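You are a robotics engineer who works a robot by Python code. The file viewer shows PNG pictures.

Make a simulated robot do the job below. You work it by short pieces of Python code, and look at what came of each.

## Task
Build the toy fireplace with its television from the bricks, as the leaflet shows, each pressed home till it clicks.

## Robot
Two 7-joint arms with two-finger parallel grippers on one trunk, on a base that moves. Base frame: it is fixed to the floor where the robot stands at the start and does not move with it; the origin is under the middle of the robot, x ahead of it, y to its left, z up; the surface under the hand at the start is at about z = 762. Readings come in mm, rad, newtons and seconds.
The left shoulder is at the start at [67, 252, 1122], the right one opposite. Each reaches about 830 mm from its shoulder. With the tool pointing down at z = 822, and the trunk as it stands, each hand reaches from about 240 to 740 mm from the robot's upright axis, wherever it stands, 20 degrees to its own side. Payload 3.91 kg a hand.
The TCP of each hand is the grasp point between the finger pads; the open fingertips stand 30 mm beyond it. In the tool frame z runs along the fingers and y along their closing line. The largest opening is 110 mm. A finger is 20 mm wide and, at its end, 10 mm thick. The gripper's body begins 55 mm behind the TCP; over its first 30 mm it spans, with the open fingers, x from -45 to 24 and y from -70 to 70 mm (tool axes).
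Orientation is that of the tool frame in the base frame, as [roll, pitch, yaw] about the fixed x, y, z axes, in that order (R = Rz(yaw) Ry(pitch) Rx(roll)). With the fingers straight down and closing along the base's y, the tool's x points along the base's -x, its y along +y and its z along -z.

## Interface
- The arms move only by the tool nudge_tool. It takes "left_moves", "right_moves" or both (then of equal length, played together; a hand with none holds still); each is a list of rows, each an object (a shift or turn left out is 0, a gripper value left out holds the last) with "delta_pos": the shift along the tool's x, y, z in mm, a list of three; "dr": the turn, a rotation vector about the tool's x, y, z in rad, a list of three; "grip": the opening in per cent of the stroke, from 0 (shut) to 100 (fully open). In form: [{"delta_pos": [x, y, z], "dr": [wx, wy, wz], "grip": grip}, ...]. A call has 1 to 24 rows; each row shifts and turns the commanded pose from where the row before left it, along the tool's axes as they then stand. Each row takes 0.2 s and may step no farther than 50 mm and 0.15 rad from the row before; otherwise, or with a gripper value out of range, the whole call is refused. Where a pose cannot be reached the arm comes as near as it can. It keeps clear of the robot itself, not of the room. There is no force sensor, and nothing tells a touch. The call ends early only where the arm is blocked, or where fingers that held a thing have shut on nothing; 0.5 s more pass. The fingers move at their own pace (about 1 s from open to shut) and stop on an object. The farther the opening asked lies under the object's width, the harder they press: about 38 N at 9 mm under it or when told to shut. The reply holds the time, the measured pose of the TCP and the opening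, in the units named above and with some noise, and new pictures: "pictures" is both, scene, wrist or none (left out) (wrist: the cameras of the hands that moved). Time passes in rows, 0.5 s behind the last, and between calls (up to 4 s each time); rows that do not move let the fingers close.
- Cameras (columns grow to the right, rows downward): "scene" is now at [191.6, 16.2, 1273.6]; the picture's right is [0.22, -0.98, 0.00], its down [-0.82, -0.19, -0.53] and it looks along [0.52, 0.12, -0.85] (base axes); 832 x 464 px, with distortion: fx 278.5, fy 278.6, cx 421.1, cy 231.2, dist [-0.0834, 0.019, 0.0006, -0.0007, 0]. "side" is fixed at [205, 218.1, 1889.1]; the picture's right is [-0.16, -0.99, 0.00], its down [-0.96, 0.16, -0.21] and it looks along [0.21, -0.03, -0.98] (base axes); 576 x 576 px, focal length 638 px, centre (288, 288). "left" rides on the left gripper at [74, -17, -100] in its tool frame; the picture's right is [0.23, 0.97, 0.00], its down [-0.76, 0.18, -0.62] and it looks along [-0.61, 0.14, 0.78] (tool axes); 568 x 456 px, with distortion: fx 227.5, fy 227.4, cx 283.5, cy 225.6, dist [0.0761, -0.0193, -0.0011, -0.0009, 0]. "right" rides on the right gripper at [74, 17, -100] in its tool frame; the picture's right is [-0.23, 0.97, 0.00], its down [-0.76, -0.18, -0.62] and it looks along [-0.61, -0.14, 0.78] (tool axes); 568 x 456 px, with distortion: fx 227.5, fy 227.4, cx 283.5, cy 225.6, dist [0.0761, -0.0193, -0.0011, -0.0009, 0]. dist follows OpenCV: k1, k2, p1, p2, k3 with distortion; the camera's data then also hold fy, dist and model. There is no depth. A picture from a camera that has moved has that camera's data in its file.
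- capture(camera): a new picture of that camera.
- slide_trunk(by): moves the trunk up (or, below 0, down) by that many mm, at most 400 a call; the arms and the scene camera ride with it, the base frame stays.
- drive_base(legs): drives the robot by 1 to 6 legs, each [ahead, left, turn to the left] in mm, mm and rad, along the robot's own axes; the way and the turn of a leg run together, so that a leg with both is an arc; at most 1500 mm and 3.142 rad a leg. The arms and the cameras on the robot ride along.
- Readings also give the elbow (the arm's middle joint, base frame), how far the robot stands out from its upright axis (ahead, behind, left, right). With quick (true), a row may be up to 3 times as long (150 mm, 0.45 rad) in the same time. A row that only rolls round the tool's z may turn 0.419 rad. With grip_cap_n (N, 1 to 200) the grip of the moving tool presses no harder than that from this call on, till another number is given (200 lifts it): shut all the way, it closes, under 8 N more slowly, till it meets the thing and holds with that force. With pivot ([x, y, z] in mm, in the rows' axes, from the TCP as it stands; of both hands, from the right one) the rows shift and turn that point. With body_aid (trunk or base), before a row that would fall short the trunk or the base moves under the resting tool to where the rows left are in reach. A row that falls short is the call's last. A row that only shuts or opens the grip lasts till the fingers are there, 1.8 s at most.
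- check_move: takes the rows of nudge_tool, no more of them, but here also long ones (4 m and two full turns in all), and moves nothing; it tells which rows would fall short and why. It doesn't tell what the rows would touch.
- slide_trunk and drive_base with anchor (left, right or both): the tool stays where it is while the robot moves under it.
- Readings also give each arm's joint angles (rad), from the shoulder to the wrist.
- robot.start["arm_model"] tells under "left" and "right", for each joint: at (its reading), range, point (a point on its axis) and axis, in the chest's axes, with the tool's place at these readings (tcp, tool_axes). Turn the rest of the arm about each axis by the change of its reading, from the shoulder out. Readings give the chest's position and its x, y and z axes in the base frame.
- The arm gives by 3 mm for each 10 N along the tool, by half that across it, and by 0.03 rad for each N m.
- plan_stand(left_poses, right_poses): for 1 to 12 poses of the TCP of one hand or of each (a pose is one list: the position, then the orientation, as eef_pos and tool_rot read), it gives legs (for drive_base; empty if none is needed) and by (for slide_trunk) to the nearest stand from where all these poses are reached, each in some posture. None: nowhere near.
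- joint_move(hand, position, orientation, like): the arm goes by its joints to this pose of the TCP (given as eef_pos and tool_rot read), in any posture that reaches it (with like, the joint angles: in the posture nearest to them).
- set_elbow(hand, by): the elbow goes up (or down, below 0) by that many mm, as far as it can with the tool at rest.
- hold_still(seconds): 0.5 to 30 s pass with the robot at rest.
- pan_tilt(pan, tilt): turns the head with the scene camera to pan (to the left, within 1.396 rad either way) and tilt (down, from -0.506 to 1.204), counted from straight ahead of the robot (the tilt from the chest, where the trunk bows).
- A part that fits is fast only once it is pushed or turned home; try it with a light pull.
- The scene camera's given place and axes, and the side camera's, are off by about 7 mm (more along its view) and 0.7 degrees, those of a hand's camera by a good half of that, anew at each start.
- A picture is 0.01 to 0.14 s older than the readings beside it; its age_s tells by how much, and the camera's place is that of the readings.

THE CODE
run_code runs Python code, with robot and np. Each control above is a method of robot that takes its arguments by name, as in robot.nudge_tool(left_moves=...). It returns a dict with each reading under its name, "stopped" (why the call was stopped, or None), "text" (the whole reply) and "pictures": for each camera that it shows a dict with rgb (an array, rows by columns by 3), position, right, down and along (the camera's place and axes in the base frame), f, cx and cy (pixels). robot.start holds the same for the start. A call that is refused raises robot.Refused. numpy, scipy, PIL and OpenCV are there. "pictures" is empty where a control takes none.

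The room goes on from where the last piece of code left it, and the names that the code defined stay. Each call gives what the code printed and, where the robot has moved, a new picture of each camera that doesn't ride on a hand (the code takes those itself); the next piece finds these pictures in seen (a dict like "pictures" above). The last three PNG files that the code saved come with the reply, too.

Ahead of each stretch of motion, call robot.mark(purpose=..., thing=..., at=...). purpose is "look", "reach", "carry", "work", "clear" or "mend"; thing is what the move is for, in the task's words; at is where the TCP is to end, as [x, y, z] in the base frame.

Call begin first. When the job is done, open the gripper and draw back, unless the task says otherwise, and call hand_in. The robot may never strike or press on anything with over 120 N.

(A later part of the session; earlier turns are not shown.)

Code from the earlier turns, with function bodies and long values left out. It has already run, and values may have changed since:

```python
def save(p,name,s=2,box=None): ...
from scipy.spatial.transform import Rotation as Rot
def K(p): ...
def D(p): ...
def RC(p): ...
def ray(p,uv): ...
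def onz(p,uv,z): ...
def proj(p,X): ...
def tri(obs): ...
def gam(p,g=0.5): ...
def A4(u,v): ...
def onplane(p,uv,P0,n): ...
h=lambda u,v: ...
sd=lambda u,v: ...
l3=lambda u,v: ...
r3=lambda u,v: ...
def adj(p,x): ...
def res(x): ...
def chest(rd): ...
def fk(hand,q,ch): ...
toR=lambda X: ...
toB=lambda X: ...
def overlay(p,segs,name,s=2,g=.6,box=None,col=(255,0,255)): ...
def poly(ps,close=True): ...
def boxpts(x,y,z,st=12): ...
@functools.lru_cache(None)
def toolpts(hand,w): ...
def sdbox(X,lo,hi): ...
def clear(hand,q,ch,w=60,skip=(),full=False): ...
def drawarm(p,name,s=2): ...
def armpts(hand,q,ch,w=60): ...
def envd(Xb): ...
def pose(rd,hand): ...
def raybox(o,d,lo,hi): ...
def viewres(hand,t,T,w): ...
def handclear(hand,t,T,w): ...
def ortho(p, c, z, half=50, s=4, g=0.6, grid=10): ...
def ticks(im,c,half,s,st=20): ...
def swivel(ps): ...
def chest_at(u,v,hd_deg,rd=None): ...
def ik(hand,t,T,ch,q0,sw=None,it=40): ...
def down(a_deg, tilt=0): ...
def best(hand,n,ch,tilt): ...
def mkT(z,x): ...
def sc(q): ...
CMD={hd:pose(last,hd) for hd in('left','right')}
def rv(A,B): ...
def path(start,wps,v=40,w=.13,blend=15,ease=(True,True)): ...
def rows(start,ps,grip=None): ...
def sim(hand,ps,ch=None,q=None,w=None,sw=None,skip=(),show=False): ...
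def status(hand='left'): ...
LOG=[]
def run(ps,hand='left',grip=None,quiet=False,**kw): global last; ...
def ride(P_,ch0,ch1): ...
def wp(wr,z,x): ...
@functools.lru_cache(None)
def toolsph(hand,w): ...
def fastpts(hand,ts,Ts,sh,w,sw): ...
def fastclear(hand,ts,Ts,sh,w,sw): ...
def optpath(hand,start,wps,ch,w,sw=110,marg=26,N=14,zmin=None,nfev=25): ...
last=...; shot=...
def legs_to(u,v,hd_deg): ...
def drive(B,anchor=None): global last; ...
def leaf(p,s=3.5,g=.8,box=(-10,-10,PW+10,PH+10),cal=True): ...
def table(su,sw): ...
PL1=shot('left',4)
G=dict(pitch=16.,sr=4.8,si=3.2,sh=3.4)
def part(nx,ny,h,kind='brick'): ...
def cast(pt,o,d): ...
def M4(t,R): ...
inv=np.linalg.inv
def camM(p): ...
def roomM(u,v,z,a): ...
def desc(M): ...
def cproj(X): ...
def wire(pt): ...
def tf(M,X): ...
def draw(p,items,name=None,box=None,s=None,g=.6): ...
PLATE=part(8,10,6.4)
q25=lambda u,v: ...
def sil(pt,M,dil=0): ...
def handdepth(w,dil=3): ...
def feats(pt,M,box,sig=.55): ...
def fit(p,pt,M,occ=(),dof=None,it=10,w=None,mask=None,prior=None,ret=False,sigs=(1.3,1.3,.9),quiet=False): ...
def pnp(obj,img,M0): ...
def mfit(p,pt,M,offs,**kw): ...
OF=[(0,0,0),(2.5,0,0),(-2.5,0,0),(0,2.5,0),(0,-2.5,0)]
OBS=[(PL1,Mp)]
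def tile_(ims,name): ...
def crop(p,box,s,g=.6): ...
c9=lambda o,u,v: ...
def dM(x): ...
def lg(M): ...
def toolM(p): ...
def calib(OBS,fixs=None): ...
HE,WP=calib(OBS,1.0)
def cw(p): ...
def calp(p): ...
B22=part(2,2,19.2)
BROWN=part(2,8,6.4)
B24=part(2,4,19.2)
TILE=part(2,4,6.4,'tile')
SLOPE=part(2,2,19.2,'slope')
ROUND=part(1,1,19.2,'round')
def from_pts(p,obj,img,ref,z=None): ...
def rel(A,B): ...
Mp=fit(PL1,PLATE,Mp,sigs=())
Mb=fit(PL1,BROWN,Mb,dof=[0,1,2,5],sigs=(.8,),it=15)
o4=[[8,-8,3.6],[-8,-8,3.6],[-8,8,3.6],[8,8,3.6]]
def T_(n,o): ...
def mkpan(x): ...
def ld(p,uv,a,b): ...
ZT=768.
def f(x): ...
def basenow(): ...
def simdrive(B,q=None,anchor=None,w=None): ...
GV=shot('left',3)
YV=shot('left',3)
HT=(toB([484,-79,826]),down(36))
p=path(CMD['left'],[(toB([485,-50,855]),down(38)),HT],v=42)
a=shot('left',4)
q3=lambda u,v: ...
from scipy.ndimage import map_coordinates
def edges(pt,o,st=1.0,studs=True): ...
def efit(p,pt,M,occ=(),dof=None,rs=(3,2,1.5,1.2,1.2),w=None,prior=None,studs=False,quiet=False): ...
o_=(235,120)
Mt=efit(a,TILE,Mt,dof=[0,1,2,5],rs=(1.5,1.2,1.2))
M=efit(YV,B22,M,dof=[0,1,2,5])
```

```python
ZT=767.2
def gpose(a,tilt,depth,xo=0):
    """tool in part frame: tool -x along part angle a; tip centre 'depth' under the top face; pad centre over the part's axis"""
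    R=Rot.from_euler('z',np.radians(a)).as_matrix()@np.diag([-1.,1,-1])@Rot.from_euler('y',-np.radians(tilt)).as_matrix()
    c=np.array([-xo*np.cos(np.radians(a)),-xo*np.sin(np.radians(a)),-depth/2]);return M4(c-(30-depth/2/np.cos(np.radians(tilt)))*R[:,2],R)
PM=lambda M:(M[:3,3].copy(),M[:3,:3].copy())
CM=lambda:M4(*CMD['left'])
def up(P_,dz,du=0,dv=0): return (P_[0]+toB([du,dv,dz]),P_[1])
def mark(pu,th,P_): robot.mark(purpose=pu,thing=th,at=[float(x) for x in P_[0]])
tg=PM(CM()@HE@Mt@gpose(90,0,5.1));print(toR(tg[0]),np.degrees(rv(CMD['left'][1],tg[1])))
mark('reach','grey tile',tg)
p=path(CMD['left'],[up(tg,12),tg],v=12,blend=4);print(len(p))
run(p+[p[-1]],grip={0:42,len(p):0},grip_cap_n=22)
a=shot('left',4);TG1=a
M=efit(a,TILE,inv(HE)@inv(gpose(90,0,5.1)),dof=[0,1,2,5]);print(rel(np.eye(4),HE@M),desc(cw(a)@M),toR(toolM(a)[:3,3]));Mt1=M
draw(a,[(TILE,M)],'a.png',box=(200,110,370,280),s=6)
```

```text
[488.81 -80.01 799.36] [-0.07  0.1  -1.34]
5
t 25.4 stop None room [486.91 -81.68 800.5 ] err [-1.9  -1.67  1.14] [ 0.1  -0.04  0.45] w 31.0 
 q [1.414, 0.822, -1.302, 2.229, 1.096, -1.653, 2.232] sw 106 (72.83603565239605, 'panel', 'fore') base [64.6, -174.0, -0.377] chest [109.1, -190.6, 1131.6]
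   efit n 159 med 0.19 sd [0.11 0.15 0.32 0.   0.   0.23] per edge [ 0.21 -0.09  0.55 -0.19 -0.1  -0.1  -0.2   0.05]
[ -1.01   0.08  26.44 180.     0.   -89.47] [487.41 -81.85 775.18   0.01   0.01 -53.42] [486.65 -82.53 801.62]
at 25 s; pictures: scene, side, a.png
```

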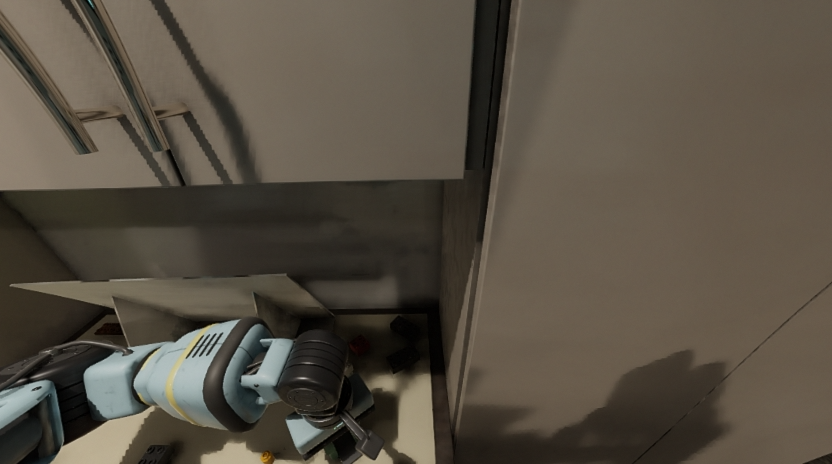

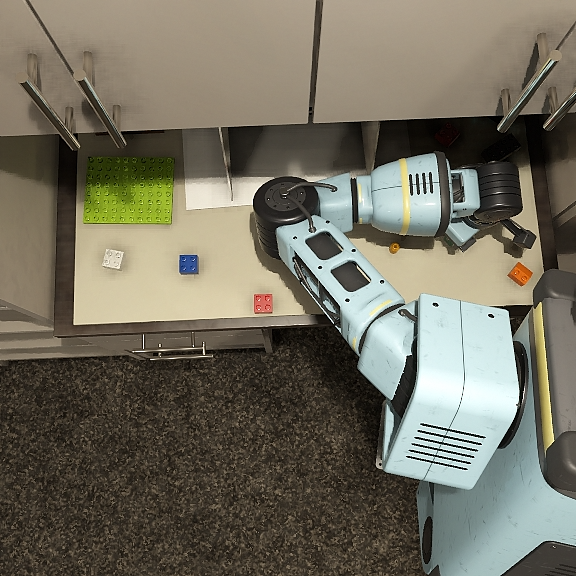

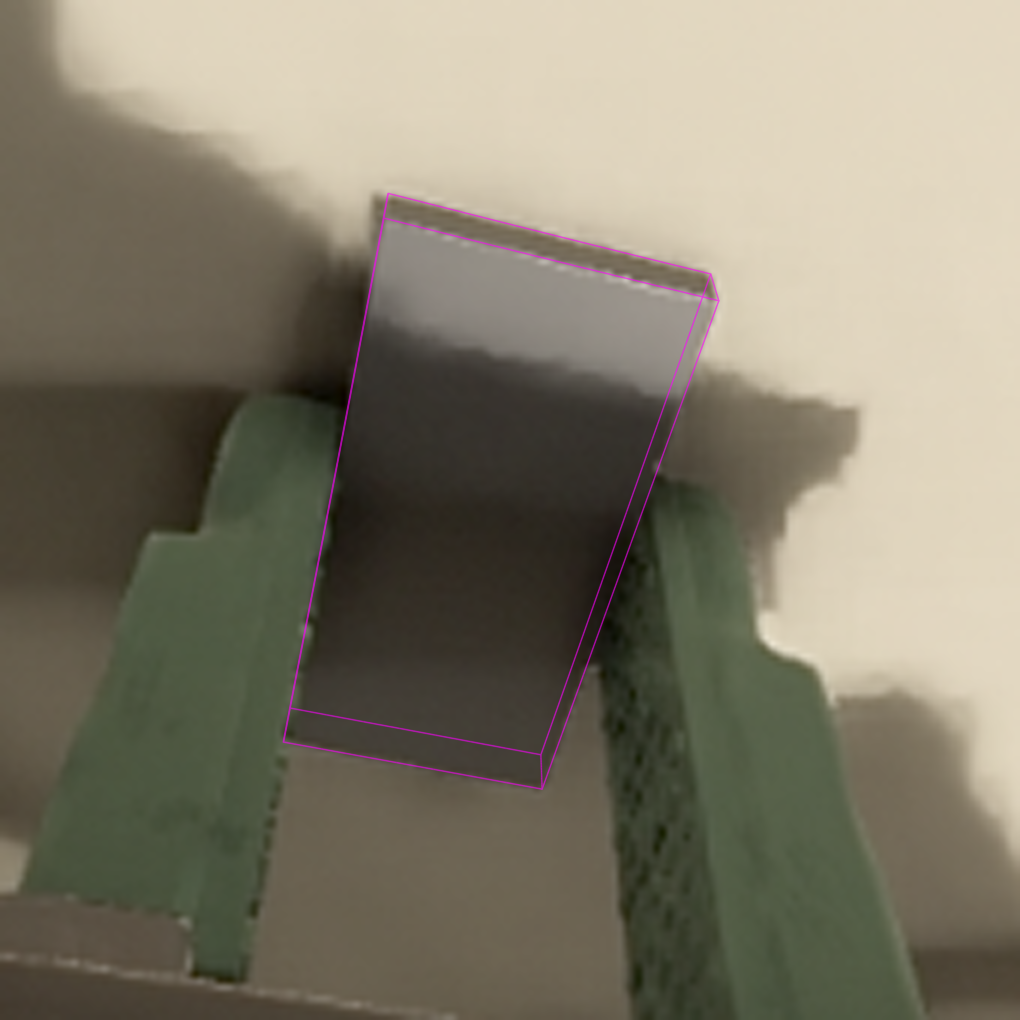

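```python
tile_([crop(TG1,(235,130,335,250),9,.45)],'a.png')
print(toR(fk('left',last['left_joint angles'],chest(last))[0]))
print((cproj(tf(inv(HE),[[9.7,15.5,30],[9.7,-15.5,30],[9.7,15.5,25],[-9.7,15.5,25]]))-[235,130]+.5)*9)
```

```text
[487.23 -80.91 800.96]
[[646.52 531.64]
 [208.97 437.86]
 [652.37 568.27]
 [574.8  790.42]]
at 25 s; pictures: a.png
```

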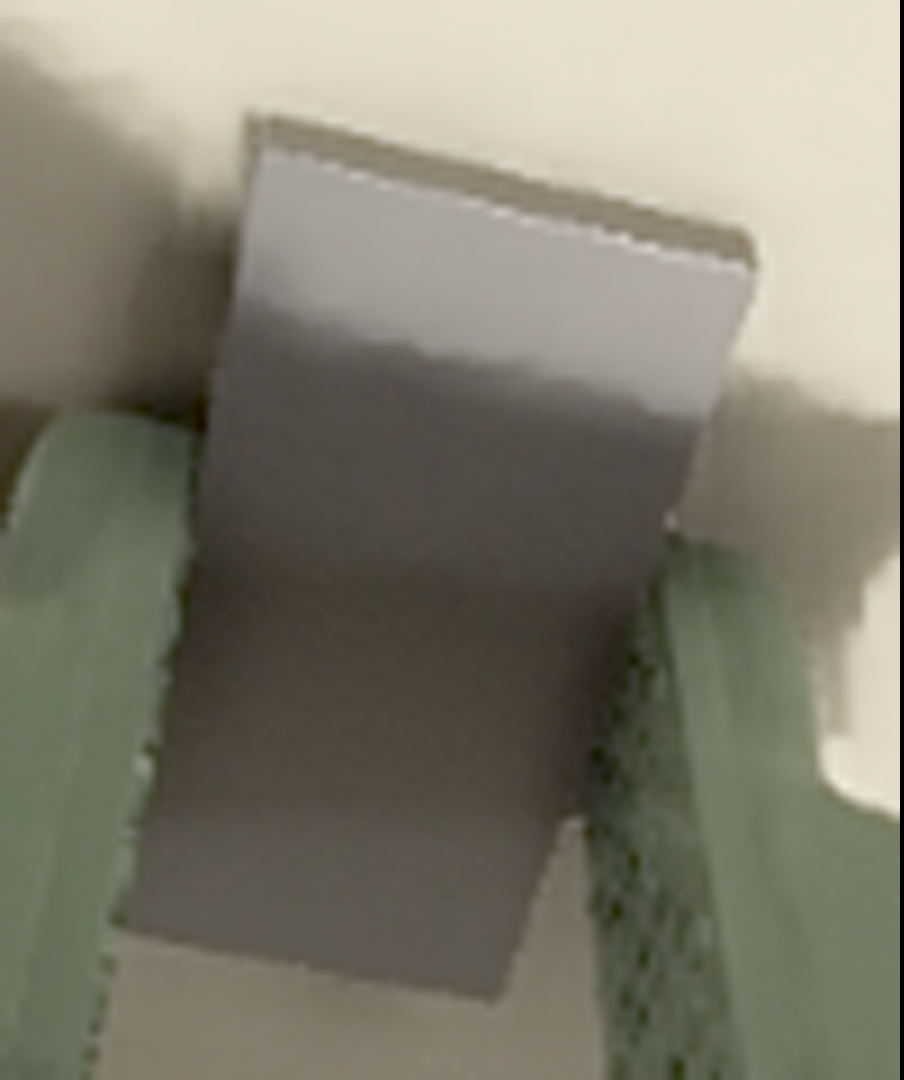

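```python
Tr=lambda x,y,z,a=0:M4([x,y,z],Rot.from_euler('z',np.radians(a)).as_matrix())
GOAL={'tile':(TILE,Tr(-32,0,6.4)),'orange':(SLOPE,Tr(16,0,19.2)),'redL':(B22,Tr(16,48,19.2)),'redR':(B22,Tr(16,-48,19.2)),'whiteL':(B22,Tr(16,48,38.4)),'whiteR':(B22,Tr(16,-48,38.4)),
'brown':(BROWN,Tr(16,0,44.8)),'yL':(ROUND,Tr(8,56,64)),'yR':(ROUND,Tr(8,-56,64)),'grey':(B22,Tr(16,0,64)),'black1':(B24,Tr(16,0,83.2)),'black2':(B24,Tr(16,0,102.4))}
HELD=HE@Mt1
hv=up(PM(WP@GOAL['tile'][1]@inv(HELD)),14);print(toR(hv[0]))
s0=up(CMD['left'],45);s1=up(hv,25,-8,-8)
o=optpath('left',s0,[(toB([480,50,868]),down(45)),(toB([490,380,868]),down(72)),s1],chest(last),31,sw=92,marg=35,zmin=855)
p=path(CMD['left'],[s0]+o+[hv],v=42,blend=12);q=sim('left',p);print(np.array([toR(t) for t,_ in p]).round().T)
print(robot.check_move(left_moves=rows(CMD['left'],p))['text'])
```

```text
[569.28 509.92 821.11]
n 18 worst (34.7, 'panel', 'wrist', 14) bad [] q [ 1.34  1.62 -1.32  1.06  1.85 -1.18  1.15] sw 65
[[489. 489. 491. 493. 495. 498. 500. 503. 505. 508. 512. 516. 521. 529. 541. 556. 566. 569.]
 [-80. -74. -38.   2.  43.  85. 126. 168. 210. 252. 293. 335. 376. 417. 456. 491. 506. 510.]
 [816. 844. 861. 872. 879. 883. 885. 886. 887. 886. 886. 884. 881. 875. 866. 851. 832. 821.]]
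every row is in reach
at 25 s; pictures: scene, side
```

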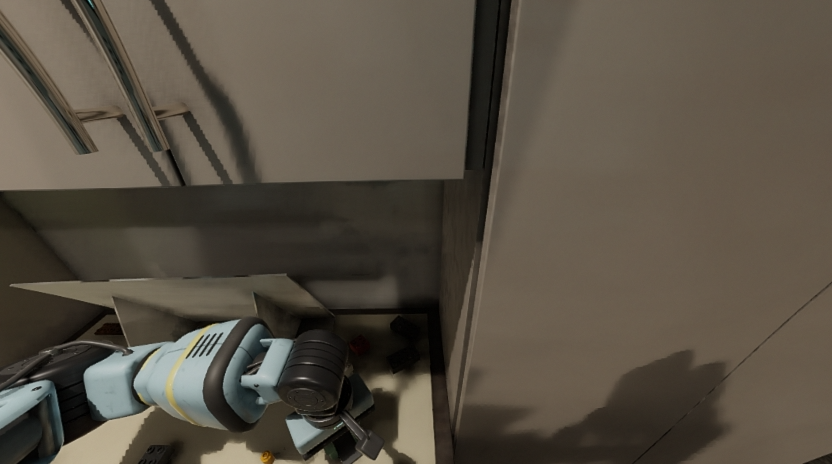

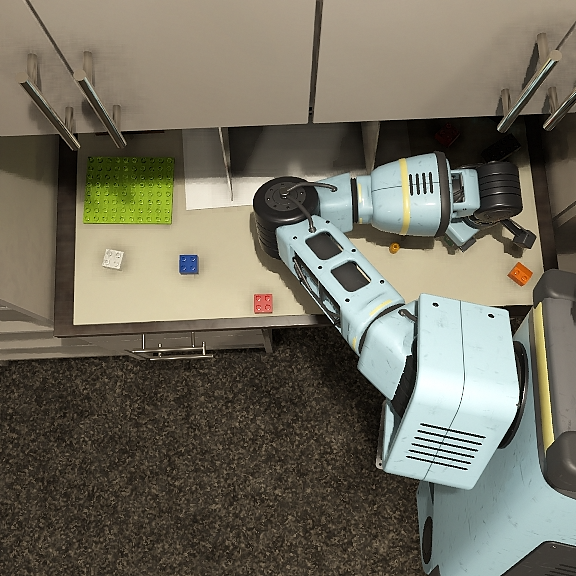

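```python
mark('carry','grey tile',up(hv,-14))
run(p)
DONE=[]
def plate_fit(a,occ,M0=None,multi=True):
    M=inv(cw(a))@WP if M0 is None else M0
    oc=list(occ)+[(GOAL[n][0],M@GOAL[n][1]) for n in DONE]
    if multi: M=mfit(a,PLATE,M,OF,occ=oc,dof=[0,1,2,5],it=8,prior=[9,9,1.5,.02])
    oc=list(occ)+[(GOAL[n][0],M@GOAL[n][1]) for n in DONE]
    M=fit(a,PLATE,M,occ=oc,it=15,sigs=(),prior=[9,9,9,.01,.01,.05]);print('plate',desc(cw(a)@M));return M
a=shot('left',4)
Mh=efit(a,TILE,inv(HE)@HELD,dof=[0,1,2,5],rs=(1.5,1.2,1.2));print('held',rel(np.eye(4),HE@Mh))
Mp=plate_fit(a,[(TILE,Mh)]);OBS.append((a,Mp))
print('offset',rel(Mp@GOAL['tile'][1],Mh))
draw(a,[(PLATE,Mp),(TILE,Mh)],'a.png',box=(0,0,450,330),s=3)
```

```text
t 29.4 stop None room [571.96 508.41 818.7 ] err [ 2.67 -1.51 -2.41] [ 0.15 -0.29  0.31] w 30.9 
 q [1.351, 1.621, -1.34, 1.059, 1.847, -1.171, 1.154] sw 65 (40.05871117613617, 'panel', 'cam') base [64.6, -174.0, -0.377] chest [109.4, -190.5, 1132.0]
   efit n 159 med 0.19 sd [0.13 0.17 0.38 0.   0.   0.28] per edge [-0.01 -0.01 -0.19  0.4   0.09 -0.01 -0.01 -0.01]
held [ -0.73  -0.01  25.88 180.     0.   -89.43]
   mfit cost 3.444
   fit it 8 cost 3.299 sd [0.02 0.02 0.03 0.03 0.04 0.01] last 0.00
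plate [599.66 509.23 776.28  -0.17   0.03  -3.68]
offset [ 1.81 -3.74 11.93  0.36 -0.15 -0.37]
at 29 s; pictures: scene, side, a.png
```

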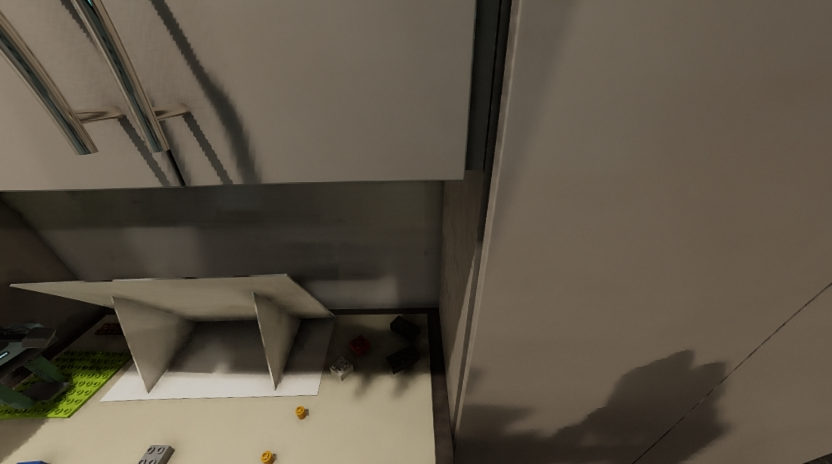

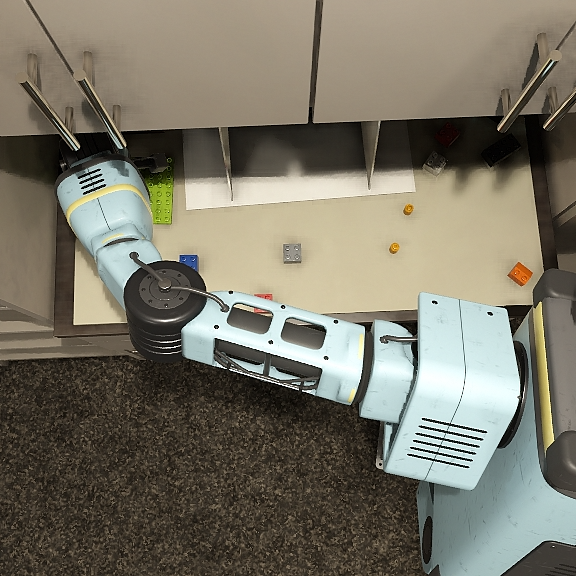

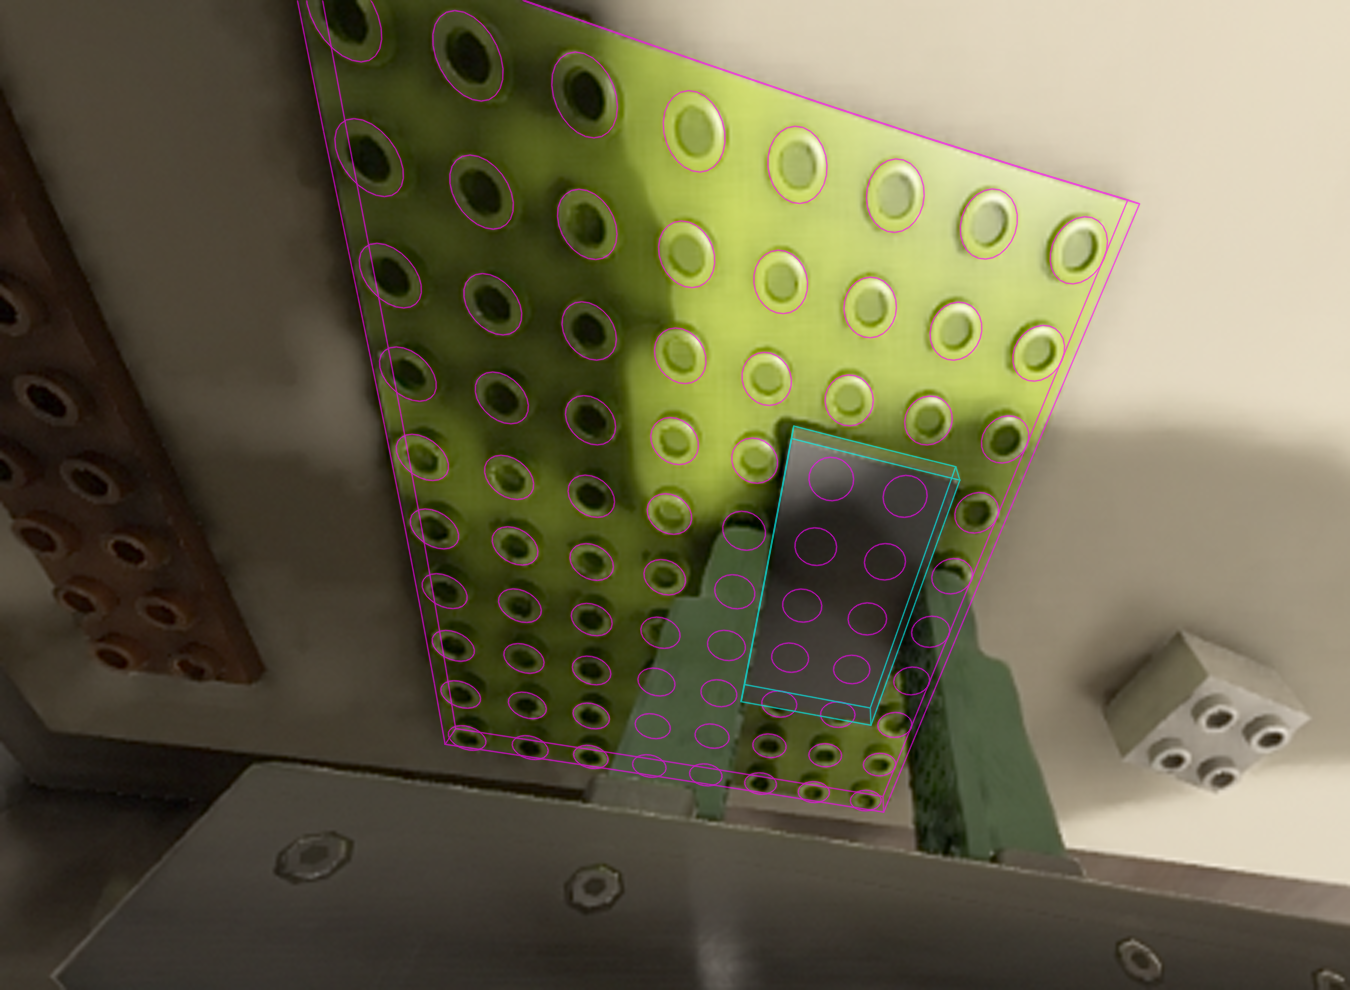

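```python
def target(name,Mp,Mh,dz,goal=None):
    Gm=Mp@(GOAL[name][1] if goal is None else goal)@Tr(0,0,dz)
    return PM(CM()@HE@Gm@inv(HE@Mh))
HELD=HE@Mh;HELD[:3,3]=(HELD[:3,3]+(HE@Mt1)[:3,3])/2;Mh=inv(HE)@HELD
tg=target('tile',Mp,Mh,5.5);print(toR(tg[0]-CMD['left'][0]))
run(path(CMD['left'],[tg],v=8))
a=shot('left',4)
Mp=plate_fit(a,[(TILE,Mh)]);print('offset',rel(Mp@GOAL['tile'][1],Mh))
draw(a,[(PLATE,Mp),(TILE,Mh)],'a.png',box=(170,80,400,290),s=5)
for key,vals in(('sh',(3.0,3.3,3.6,3.9,4.2,4.6)),('sr',(4.5,4.6,4.7,4.8)),('si',(2.9,3,3.1,3.2))):
    cs=[];g0=G[key]
    for v_ in vals:
        G[key]=v_;M_,c_=fit(a,PLATE,Mp,occ=[(TILE,Mh)],it=8,sigs=(),ret=True,quiet=True);cs.append((round(float(c_),3),round(float(rel(Mp,M_)[2]),2)))
    print(key,vals,cs);G[key]=g0
```

```text
[-1.48  3.82 -6.16]
t 30.5 stop None room [570.21 511.33 815.4 ] err [ 2.41 -2.41  0.45] [ 0.48 -0.07  0.29] w 30.9 
 q [1.344, 1.609, -1.347, 1.026, 1.873, -1.166, 1.134] sw 64 (43.35829557863177, 'panel', 'cam') base [64.6, -174.0, -0.377] chest [109.3, -190.6, 1132.0]
   mfit cost 3.317
   fit it 1 cost 3.312 sd [0.02 0.01 0.03 0.03 0.04 0.01] last 0.01
plate [600.98 509.24 775.66  -0.05  -0.    -3.73]
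offset [ 0.32 -0.11  6.94 -0.17 -0.17  0.22]
sh (3.0, 3.3, 3.6, 3.9, 4.2, 4.6) [(3.385, 0.45), (3.347, 0.22), (3.31, 0.0), (3.281, -0.22), (3.263, -0.43), (3.272, -0.75)]
sr (4.5, 4.6, 4.7, 4.8) [(3.326, -0.08), (3.313, -0.01), (3.313, 0.02), (3.338, 0.03)]
si (2.9, 3, 3.1, 3.2) [(3.308, 0.04), (3.31, 0.0), (3.334, -0.07), (3.369, -0.16)]
at 30 s; pictures: scene, side, a.png
```

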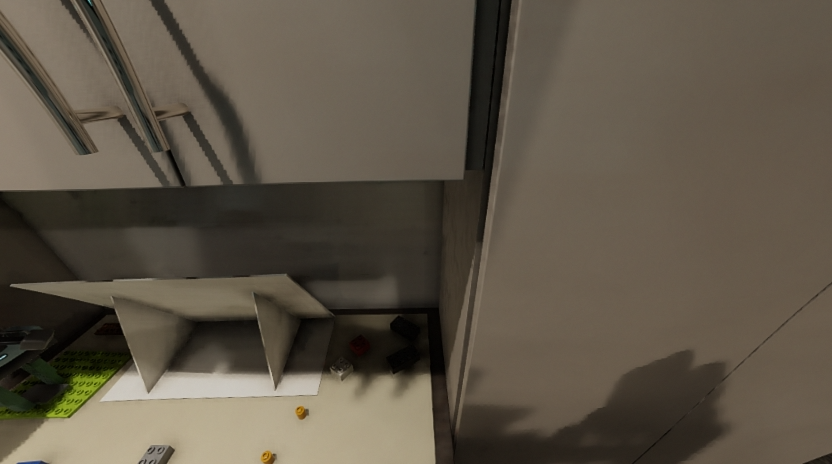

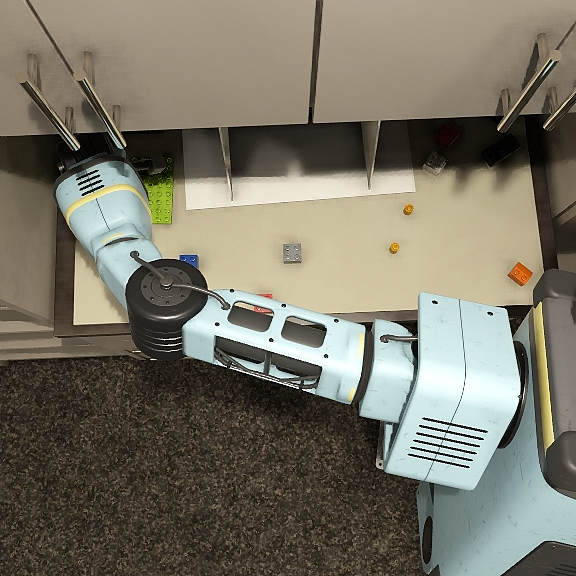

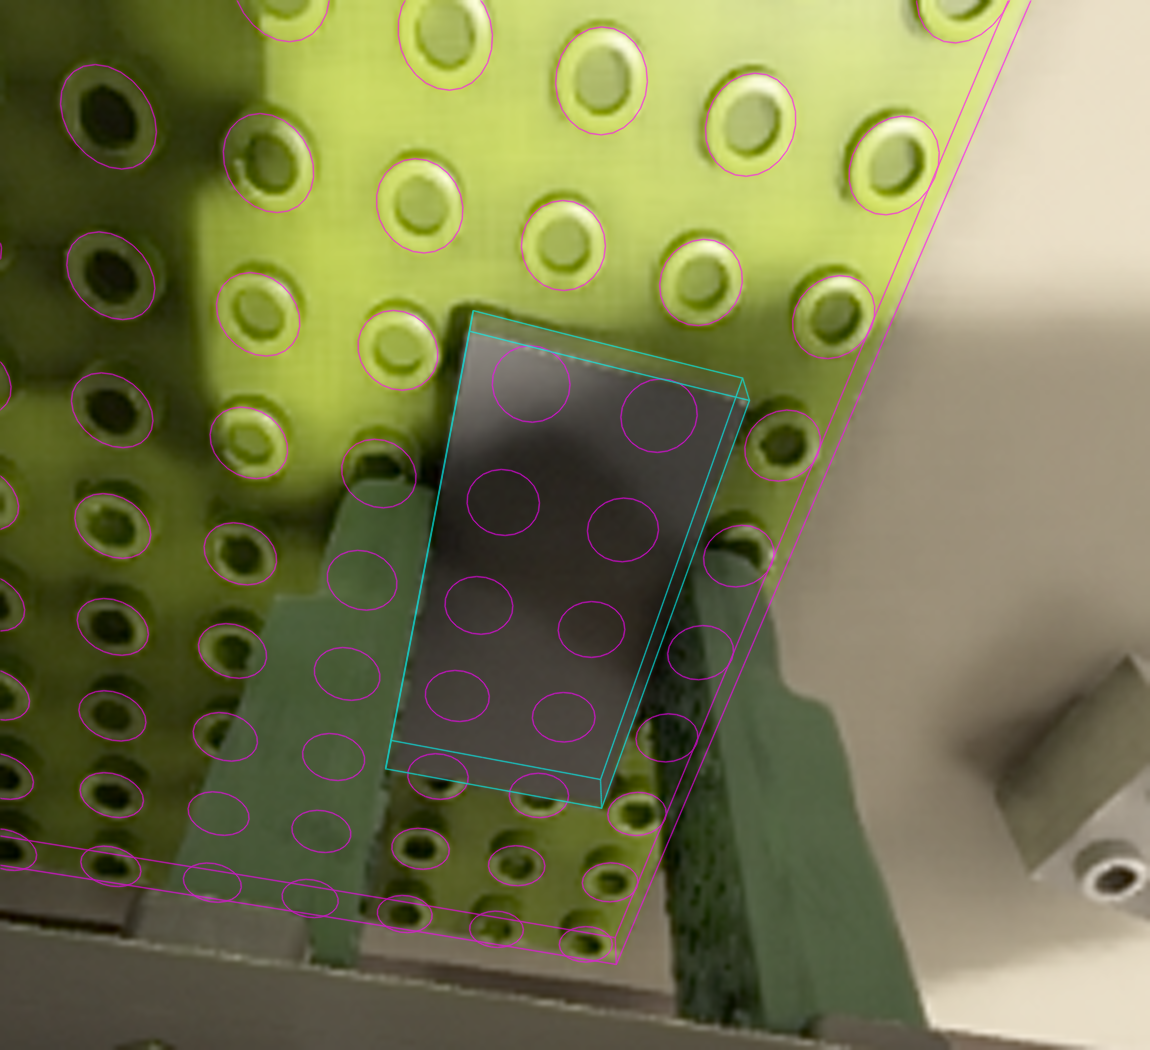

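```python
G.update(sh=4.4)
Mp=plate_fit(a,[(TILE,Mh)],Mp,False);OBS.append((a,Mp));print('offset',rel(Mp@GOAL['tile'][1],Mh))
tg=target('tile',Mp,Mh,-0.5);print(toR(tg[0]-CMD['left'][0]))
run(path(CMD['left'],[tg],v=4))
a=shot('left',4)
Mh2=efit(a,TILE,Mh,rs=(1.5,1.2,1.2),prior=[2,2,2,.03,.01,.01]);print('in hand',rel(Mh,Mh2))
Mp=plate_fit(a,[(TILE,Mh)]);print('offset',rel(Mp@GOAL['tile'][1],Mh),rel(Mp@GOAL['tile'][1],Mh2))
draw(a,[(PLATE,Mp),(TILE,Mh)],'a.png',box=(170,80,400,290),s=5)
```

```text
fit it 4 cost 3.264 sd [0.02 0.01 0.03 0.03 0.04 0.01] last 0.00
plate [600.98 509.2  775.07  -0.16  -0.09  -3.75]
offset [ 0.34 -0.12  7.57 -0.06 -0.09  0.24]
[-0.34  0.07 -8.07]
t 31.5 stop None room [570.21 511.33 811.  ] err [ 2.74 -2.48  4.12] [ 0.39 -0.07  0.44] w 30.9 
 q [1.337, 1.6, -1.349, 1.016, 1.874, -1.161, 1.122] sw 64 (44.76051028095527, 'panel', 'cam') base [64.6, -174.0, -0.377] chest [109.4, -192.5, 1131.2]
   efit n 159 med 0.20 sd [0.12 0.23 0.48 0.45 0.5  0.23] per edge [ 0.09 -0.2  -0.22 -0.2   0.1   0.01 -0.08 -0.1 ]
in hand [ 0.03 -0.05 -0.03  0.44  0.03  0.05]
   mfit cost 3.372
   fit it 5 cost 3.307 sd [0.02 0.01 0.03 0.03 0.04 0.01] last 0.01
plate [600.14 509.47 774.88  -0.21  -0.06  -3.8 ]
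offset [ 0.37 -0.53  4.64  0.02  0.01 -0.19] [ 0.4  -0.57  4.61  0.46  0.05 -0.14]
at 32 s; pictures: scene, side, a.png
```

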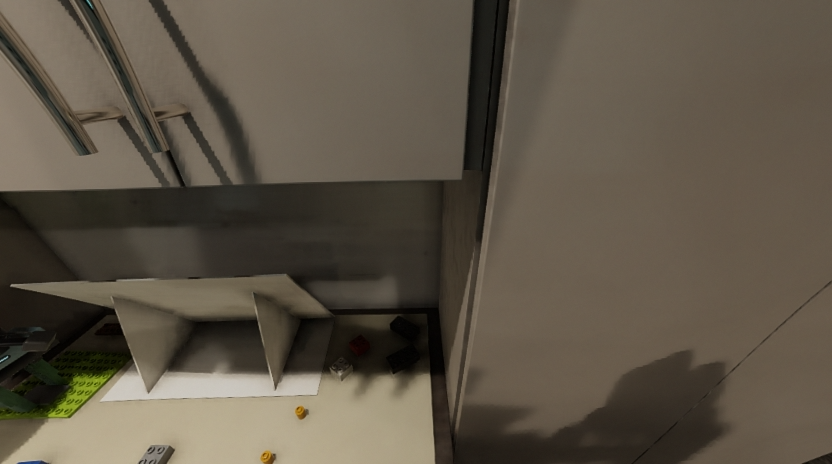

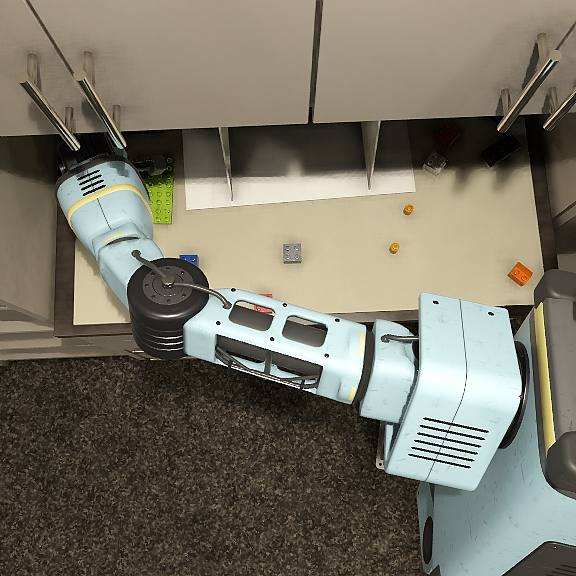

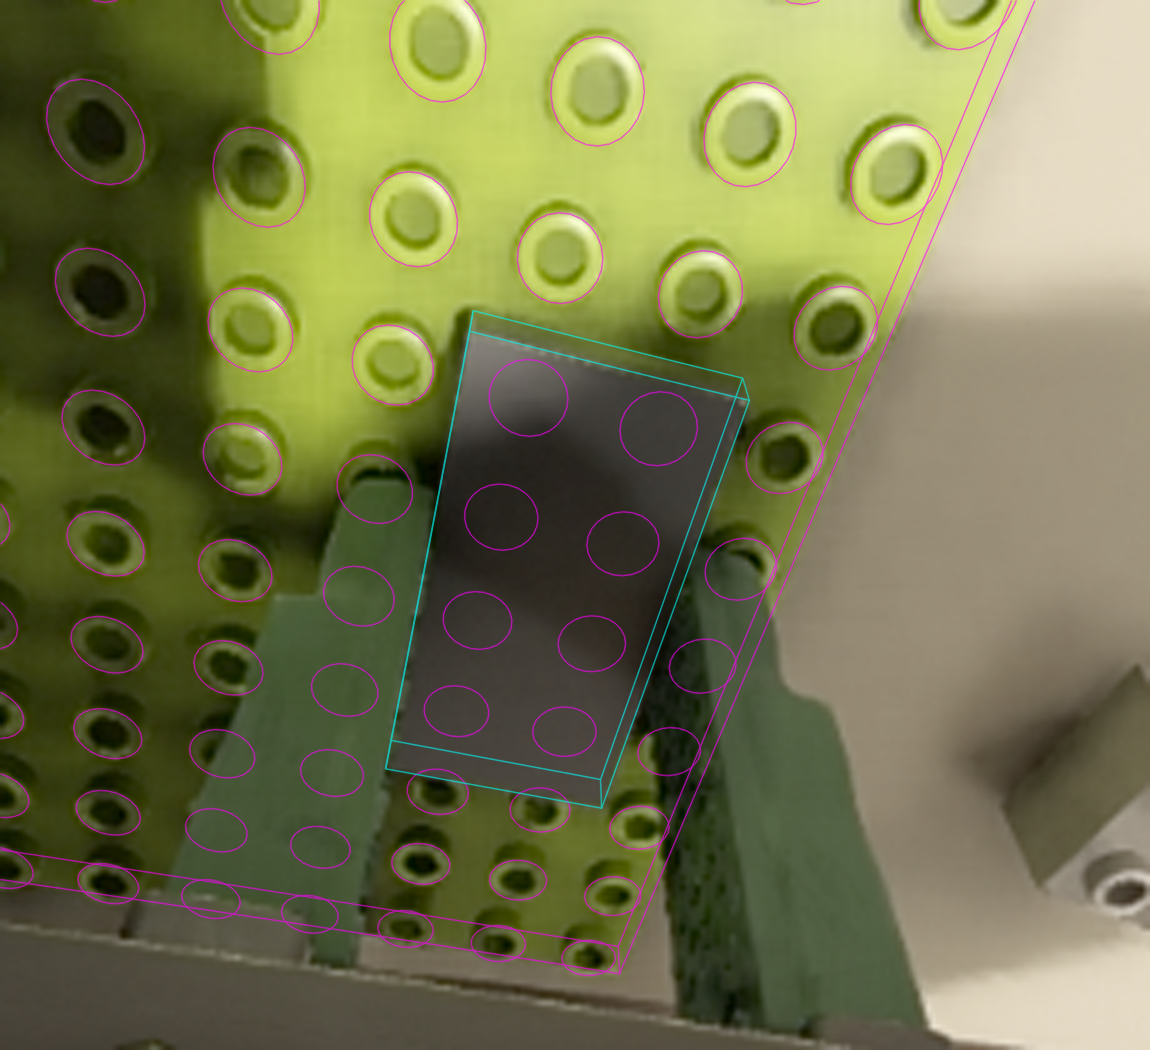

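```python
def look(name,multi=False,box=(170,80,400,290),s=5,g=.6,inhand=True):
    global a,Mp,Mh2
    a=shot('left',3);pt=GOAL[name][0]
    Mh2=efit(a,pt,Mh,rs=(1.5,1.2,1.2),prior=[2,2,2,.02,.02,.01],quiet=True) if inhand else Mh;print('in hand',rel(Mh,Mh2))
    Mp=plate_fit(a,[(pt,Mh)]);print('offset',rel(Mp@GOAL[name][1],Mh),rel(Mp@GOAL[name][1],Mh2))
    draw(a,[(PLATE,Mp),(pt,Mh)],'a.png',box=box,s=s,g=g)
mark('work','grey tile',up(CMD['left'],-3))
c0_=CMD['left']
run([up(c0_,0,-.5,.9),up(c0_,-1.5,-.6,1.2),up(c0_,-3,-.6,1.3)])
look('tile')
```

```text
t 32.4 stop None room [570.31 511.34 810.9 ] err [ 3.44 -3.77  7.02] [ 0.28 -0.07  0.33] w 30.9 
 q [1.335, 1.595, -1.347, 1.005, 1.876, -1.166, 1.119] sw 64 (45.04109397303658, 'panel', 'cam') base [64.6, -174.1, -0.377] chest [107.5, -193.2, 1132.9]
in hand [ 0.05 -0.08  0.06  0.31  0.1   0.04]
   mfit cost 3.333
   fit it 2 cost 3.323 sd [0.02 0.01 0.03 0.03 0.04 0.01] last 0.01
plate [599.64 509.5  773.8   -0.13  -0.18  -3.69]
offset [ 0.37 -0.47  4.54 -0.01  0.11 -0.09] [ 0.43 -0.56  4.6   0.3   0.21 -0.05]
at 32 s; pictures: scene, side, a.png
```

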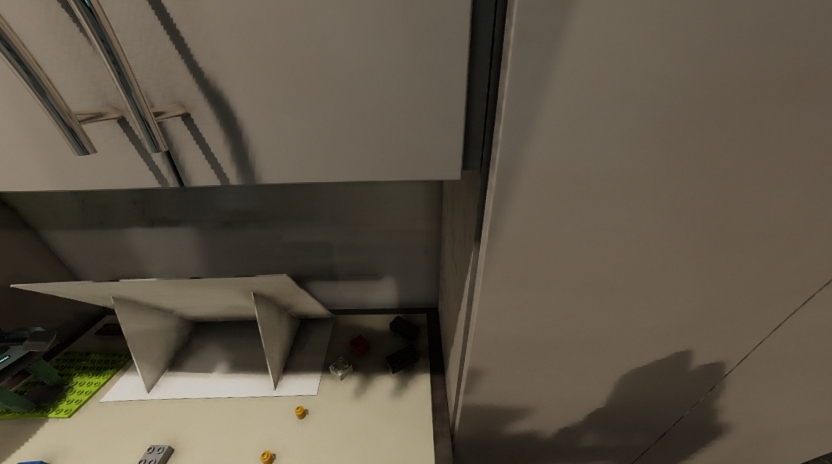

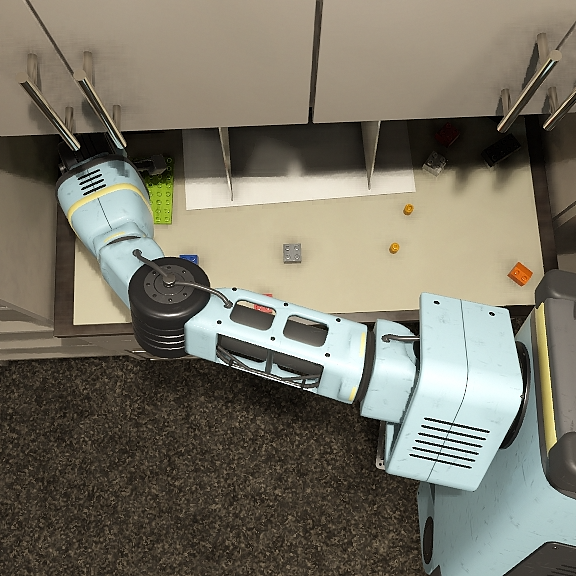

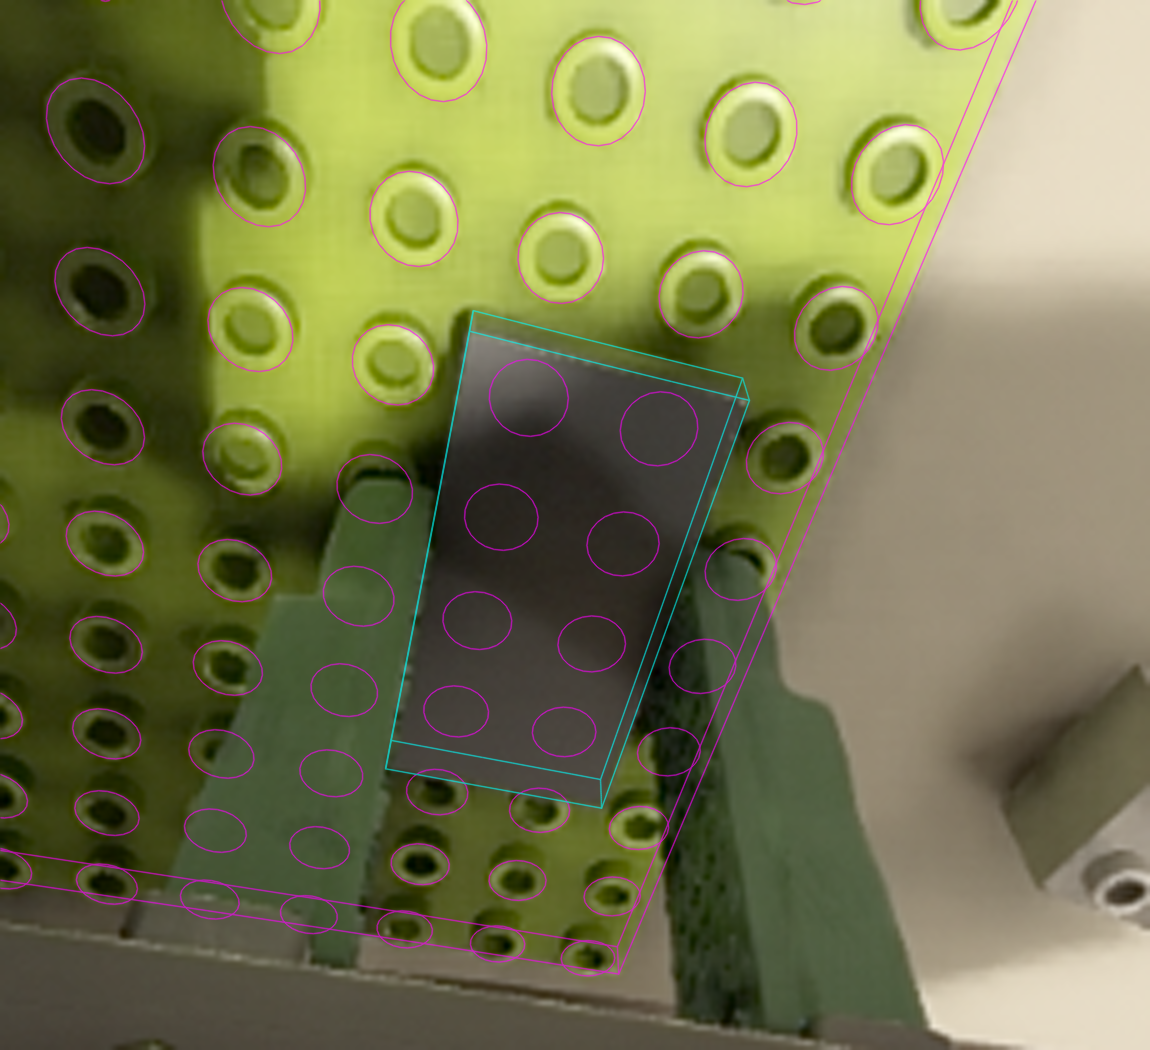

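```python
c1_=CMD['left']
run([up(c1_,-1),up(c1_,-3),up(c1_,-5),up(c1_,-7)],grip_cap_n=200)
look('tile')
```

```text
t 33.5 stop None room [570.2  511.43 810.9 ] err [ 3.33 -3.69 14.02] [ 0.39 -0.18  0.33] w 30.8 
 q [1.333, 1.588, -1.346, 0.993, 1.878, -1.168, 1.115] sw 64 (45.235769321964185, 'panel', 'cam') base [64.6, -174.0, -0.377] chest [107.4, -194.8, 1130.8]
in hand [ 0.07 -0.12  0.17  0.2   0.1   0.04]
   mfit cost 3.330
   fit it 2 cost 3.324 sd [0.02 0.01 0.03 0.03 0.04 0.01] last 0.01
plate [599.67 509.47 773.76  -0.12  -0.2   -3.69]
offset [ 0.3  -0.42  4.52  0.01  0.14  0.03] [ 0.37 -0.54  4.69  0.2   0.24  0.07]
at 34 s; pictures: scene, side, a.png
```

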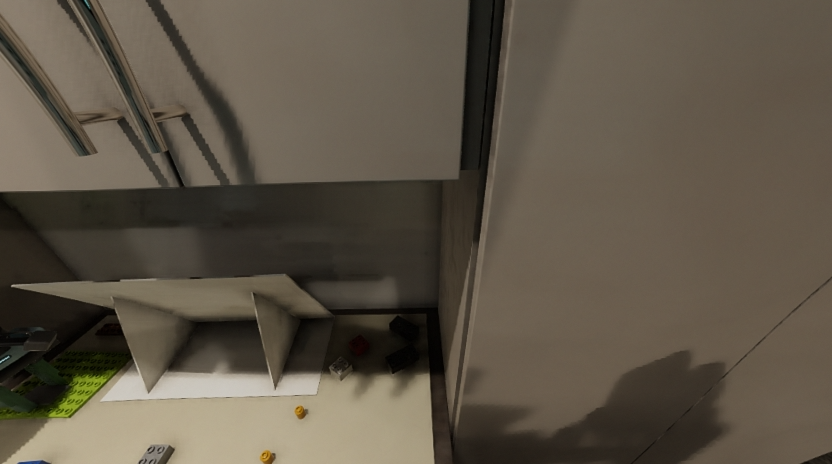

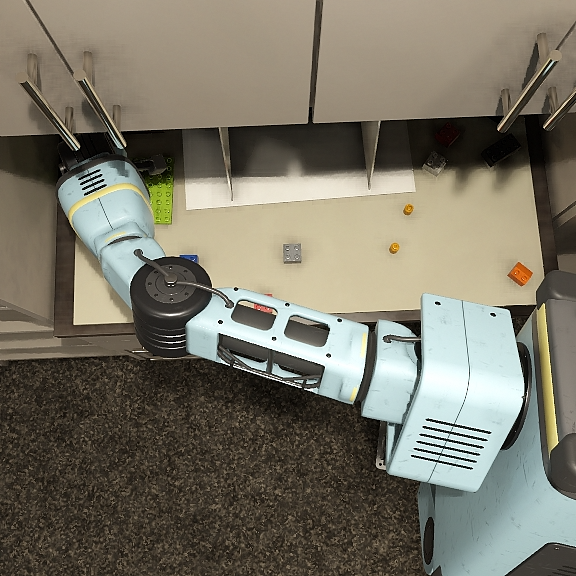

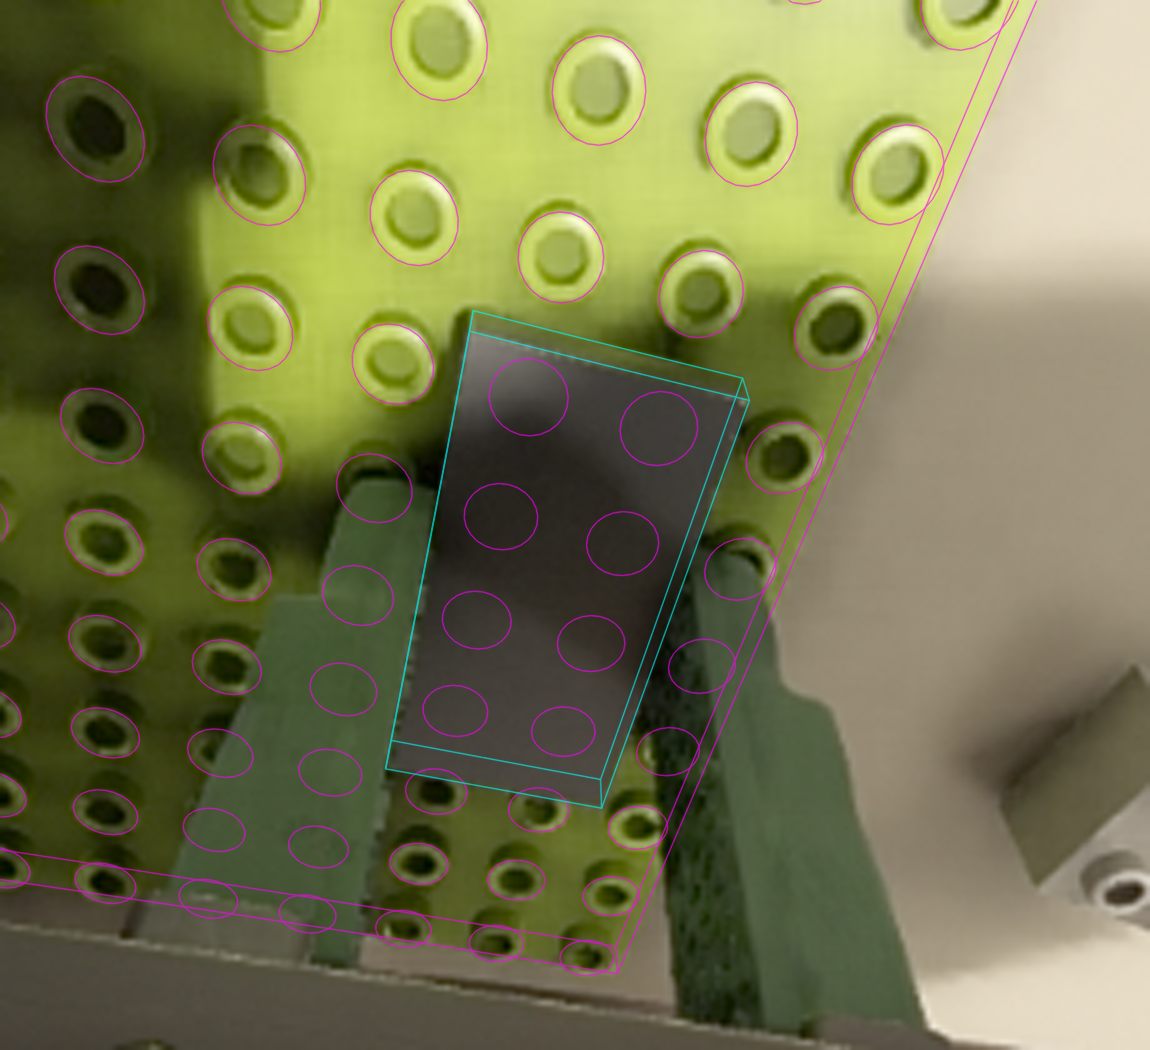

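```python
ref=LOG[-4][1]
for (c_,rd) in LOG[-5:]:
    t1=fk('left',rd['left_joint angles'],chest(ref))[0];t2=fk('left',rd['left_joint angles'],chest(rd))[0]
    print(toR(c_[0]),toR(t1),toR(t2),toR(rd['left_eef_pos']),np.degrees(Rot.from_matrix(chest(rd)[1]@inv(chest(ref)[1])).as_rotvec()),rd['right_eef_pos'],rd['left_elbow'],rd['trunk travel left (down, up)'])
tile_([crop(a,(235,110,345,250),8,.5)],'a.png')
```

```text
[569.28 509.92 821.11] [571.2  508.34 819.24] [571.25 508.43 819.16] [571.96 508.41 818.7 ] [-0.01  0.    0.  ] [236.2, -608.8, 900.6] [351.9, 341.1, 1117.5] [-386.0, 128.0]
[567.8  513.74 814.95] [570.45 511.96 814.79] [570.45 511.96 814.79] [570.21 511.33 815.4 ] [ 0.  0. -0.] [236.1, -608.8, 900.5] [354.1, 339.0, 1116.2] [-386.0, 128.0]
[567.47 513.81 806.88] [570.48 512.3  810.5 ] [571.07 510.69 810.52] [570.21 511.33 811.  ] [ 0.04 -0.04 -0.01] [235.2, -608.9, 899.9] [360.6, 338.7, 1113.2] [-386.0, 128.0]
[566.87 515.11 803.88] [570.32 513.27 809.82] [569.24 511.01 812.32] [570.31 511.34 810.9 ] [ 0.09 -0.06 -0.01] [234.2, -609.7, 899.4] [359.0, 336.1, 1112.8] [-386.0, 128.0]
[566.87 515.11 796.88] [570.84 513.94 808.28] [569.99 510.44 809.77] [570.2  511.43 810.9 ] [ 0.14 -0.12 -0.  ] [234.1, -609.4, 898.8] [361.7, 340.2, 1112.3] [-386.0, 128.0]
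at 34 s; pictures: a.png
```

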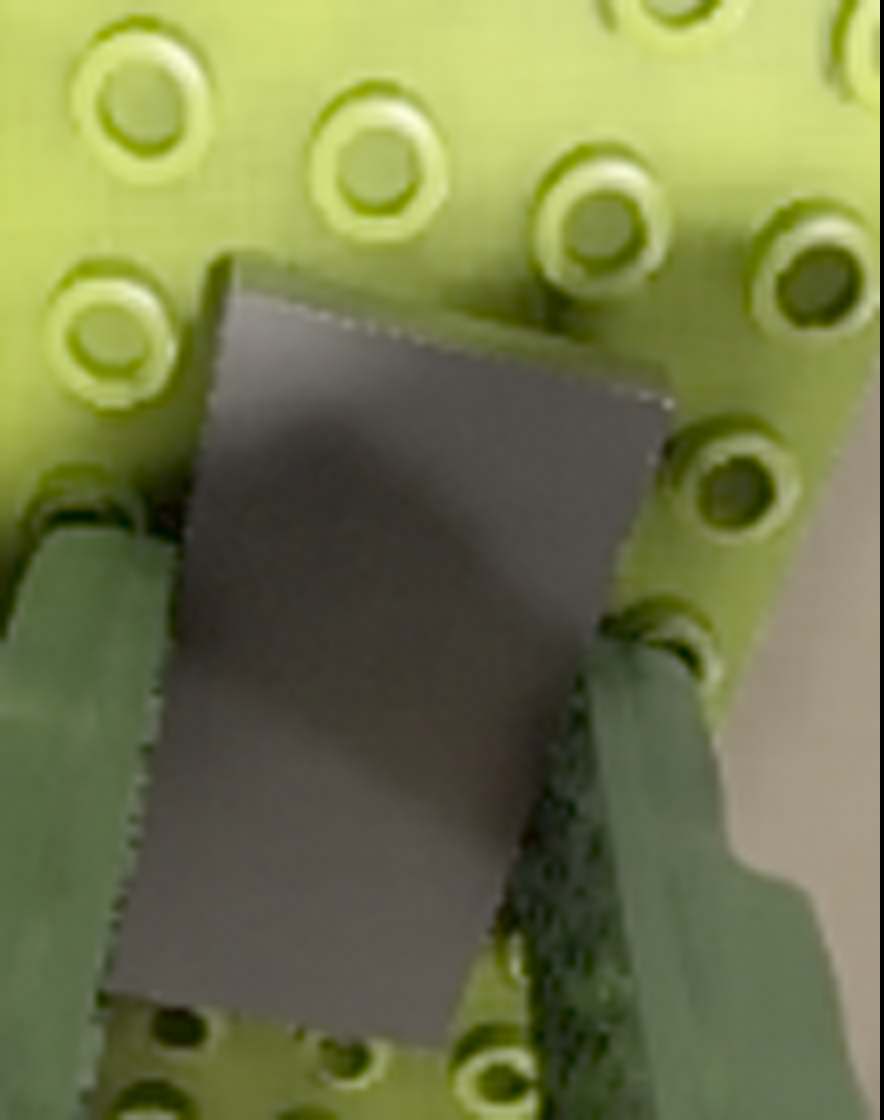

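```python
c1_=CMD['left']
run([up(c1_,-2),up(c1_,-4),up(c1_,-6),up(c1_,-8)])
look('tile')
```

```text
t 34.5 stop None room [570.2  511.43 810.8 ] err [ 3.33 -3.69 21.92] [ 0.39 -0.29  0.33] w 30.8 
 q [1.332, 1.583, -1.346, 0.983, 1.878, -1.168, 1.11] sw 64 (45.38093935016886, 'panel', 'cam') base [64.6, -174.0, -0.377] chest [106.0, -195.4, 1132.4]
in hand [ 0.07 -0.11  0.18  0.2  -0.02  0.07]
   mfit cost 3.341
   fit it 2 cost 3.336 sd [0.02 0.01 0.03 0.03 0.04 0.01] last 0.01
plate [599.69 509.48 773.78  -0.11  -0.18  -3.68]
offset [ 0.3  -0.43  4.5   0.08  0.12  0.02] [ 0.38 -0.54  4.68  0.28  0.1   0.08]
at 35 s; pictures: scene, side, a.png
```

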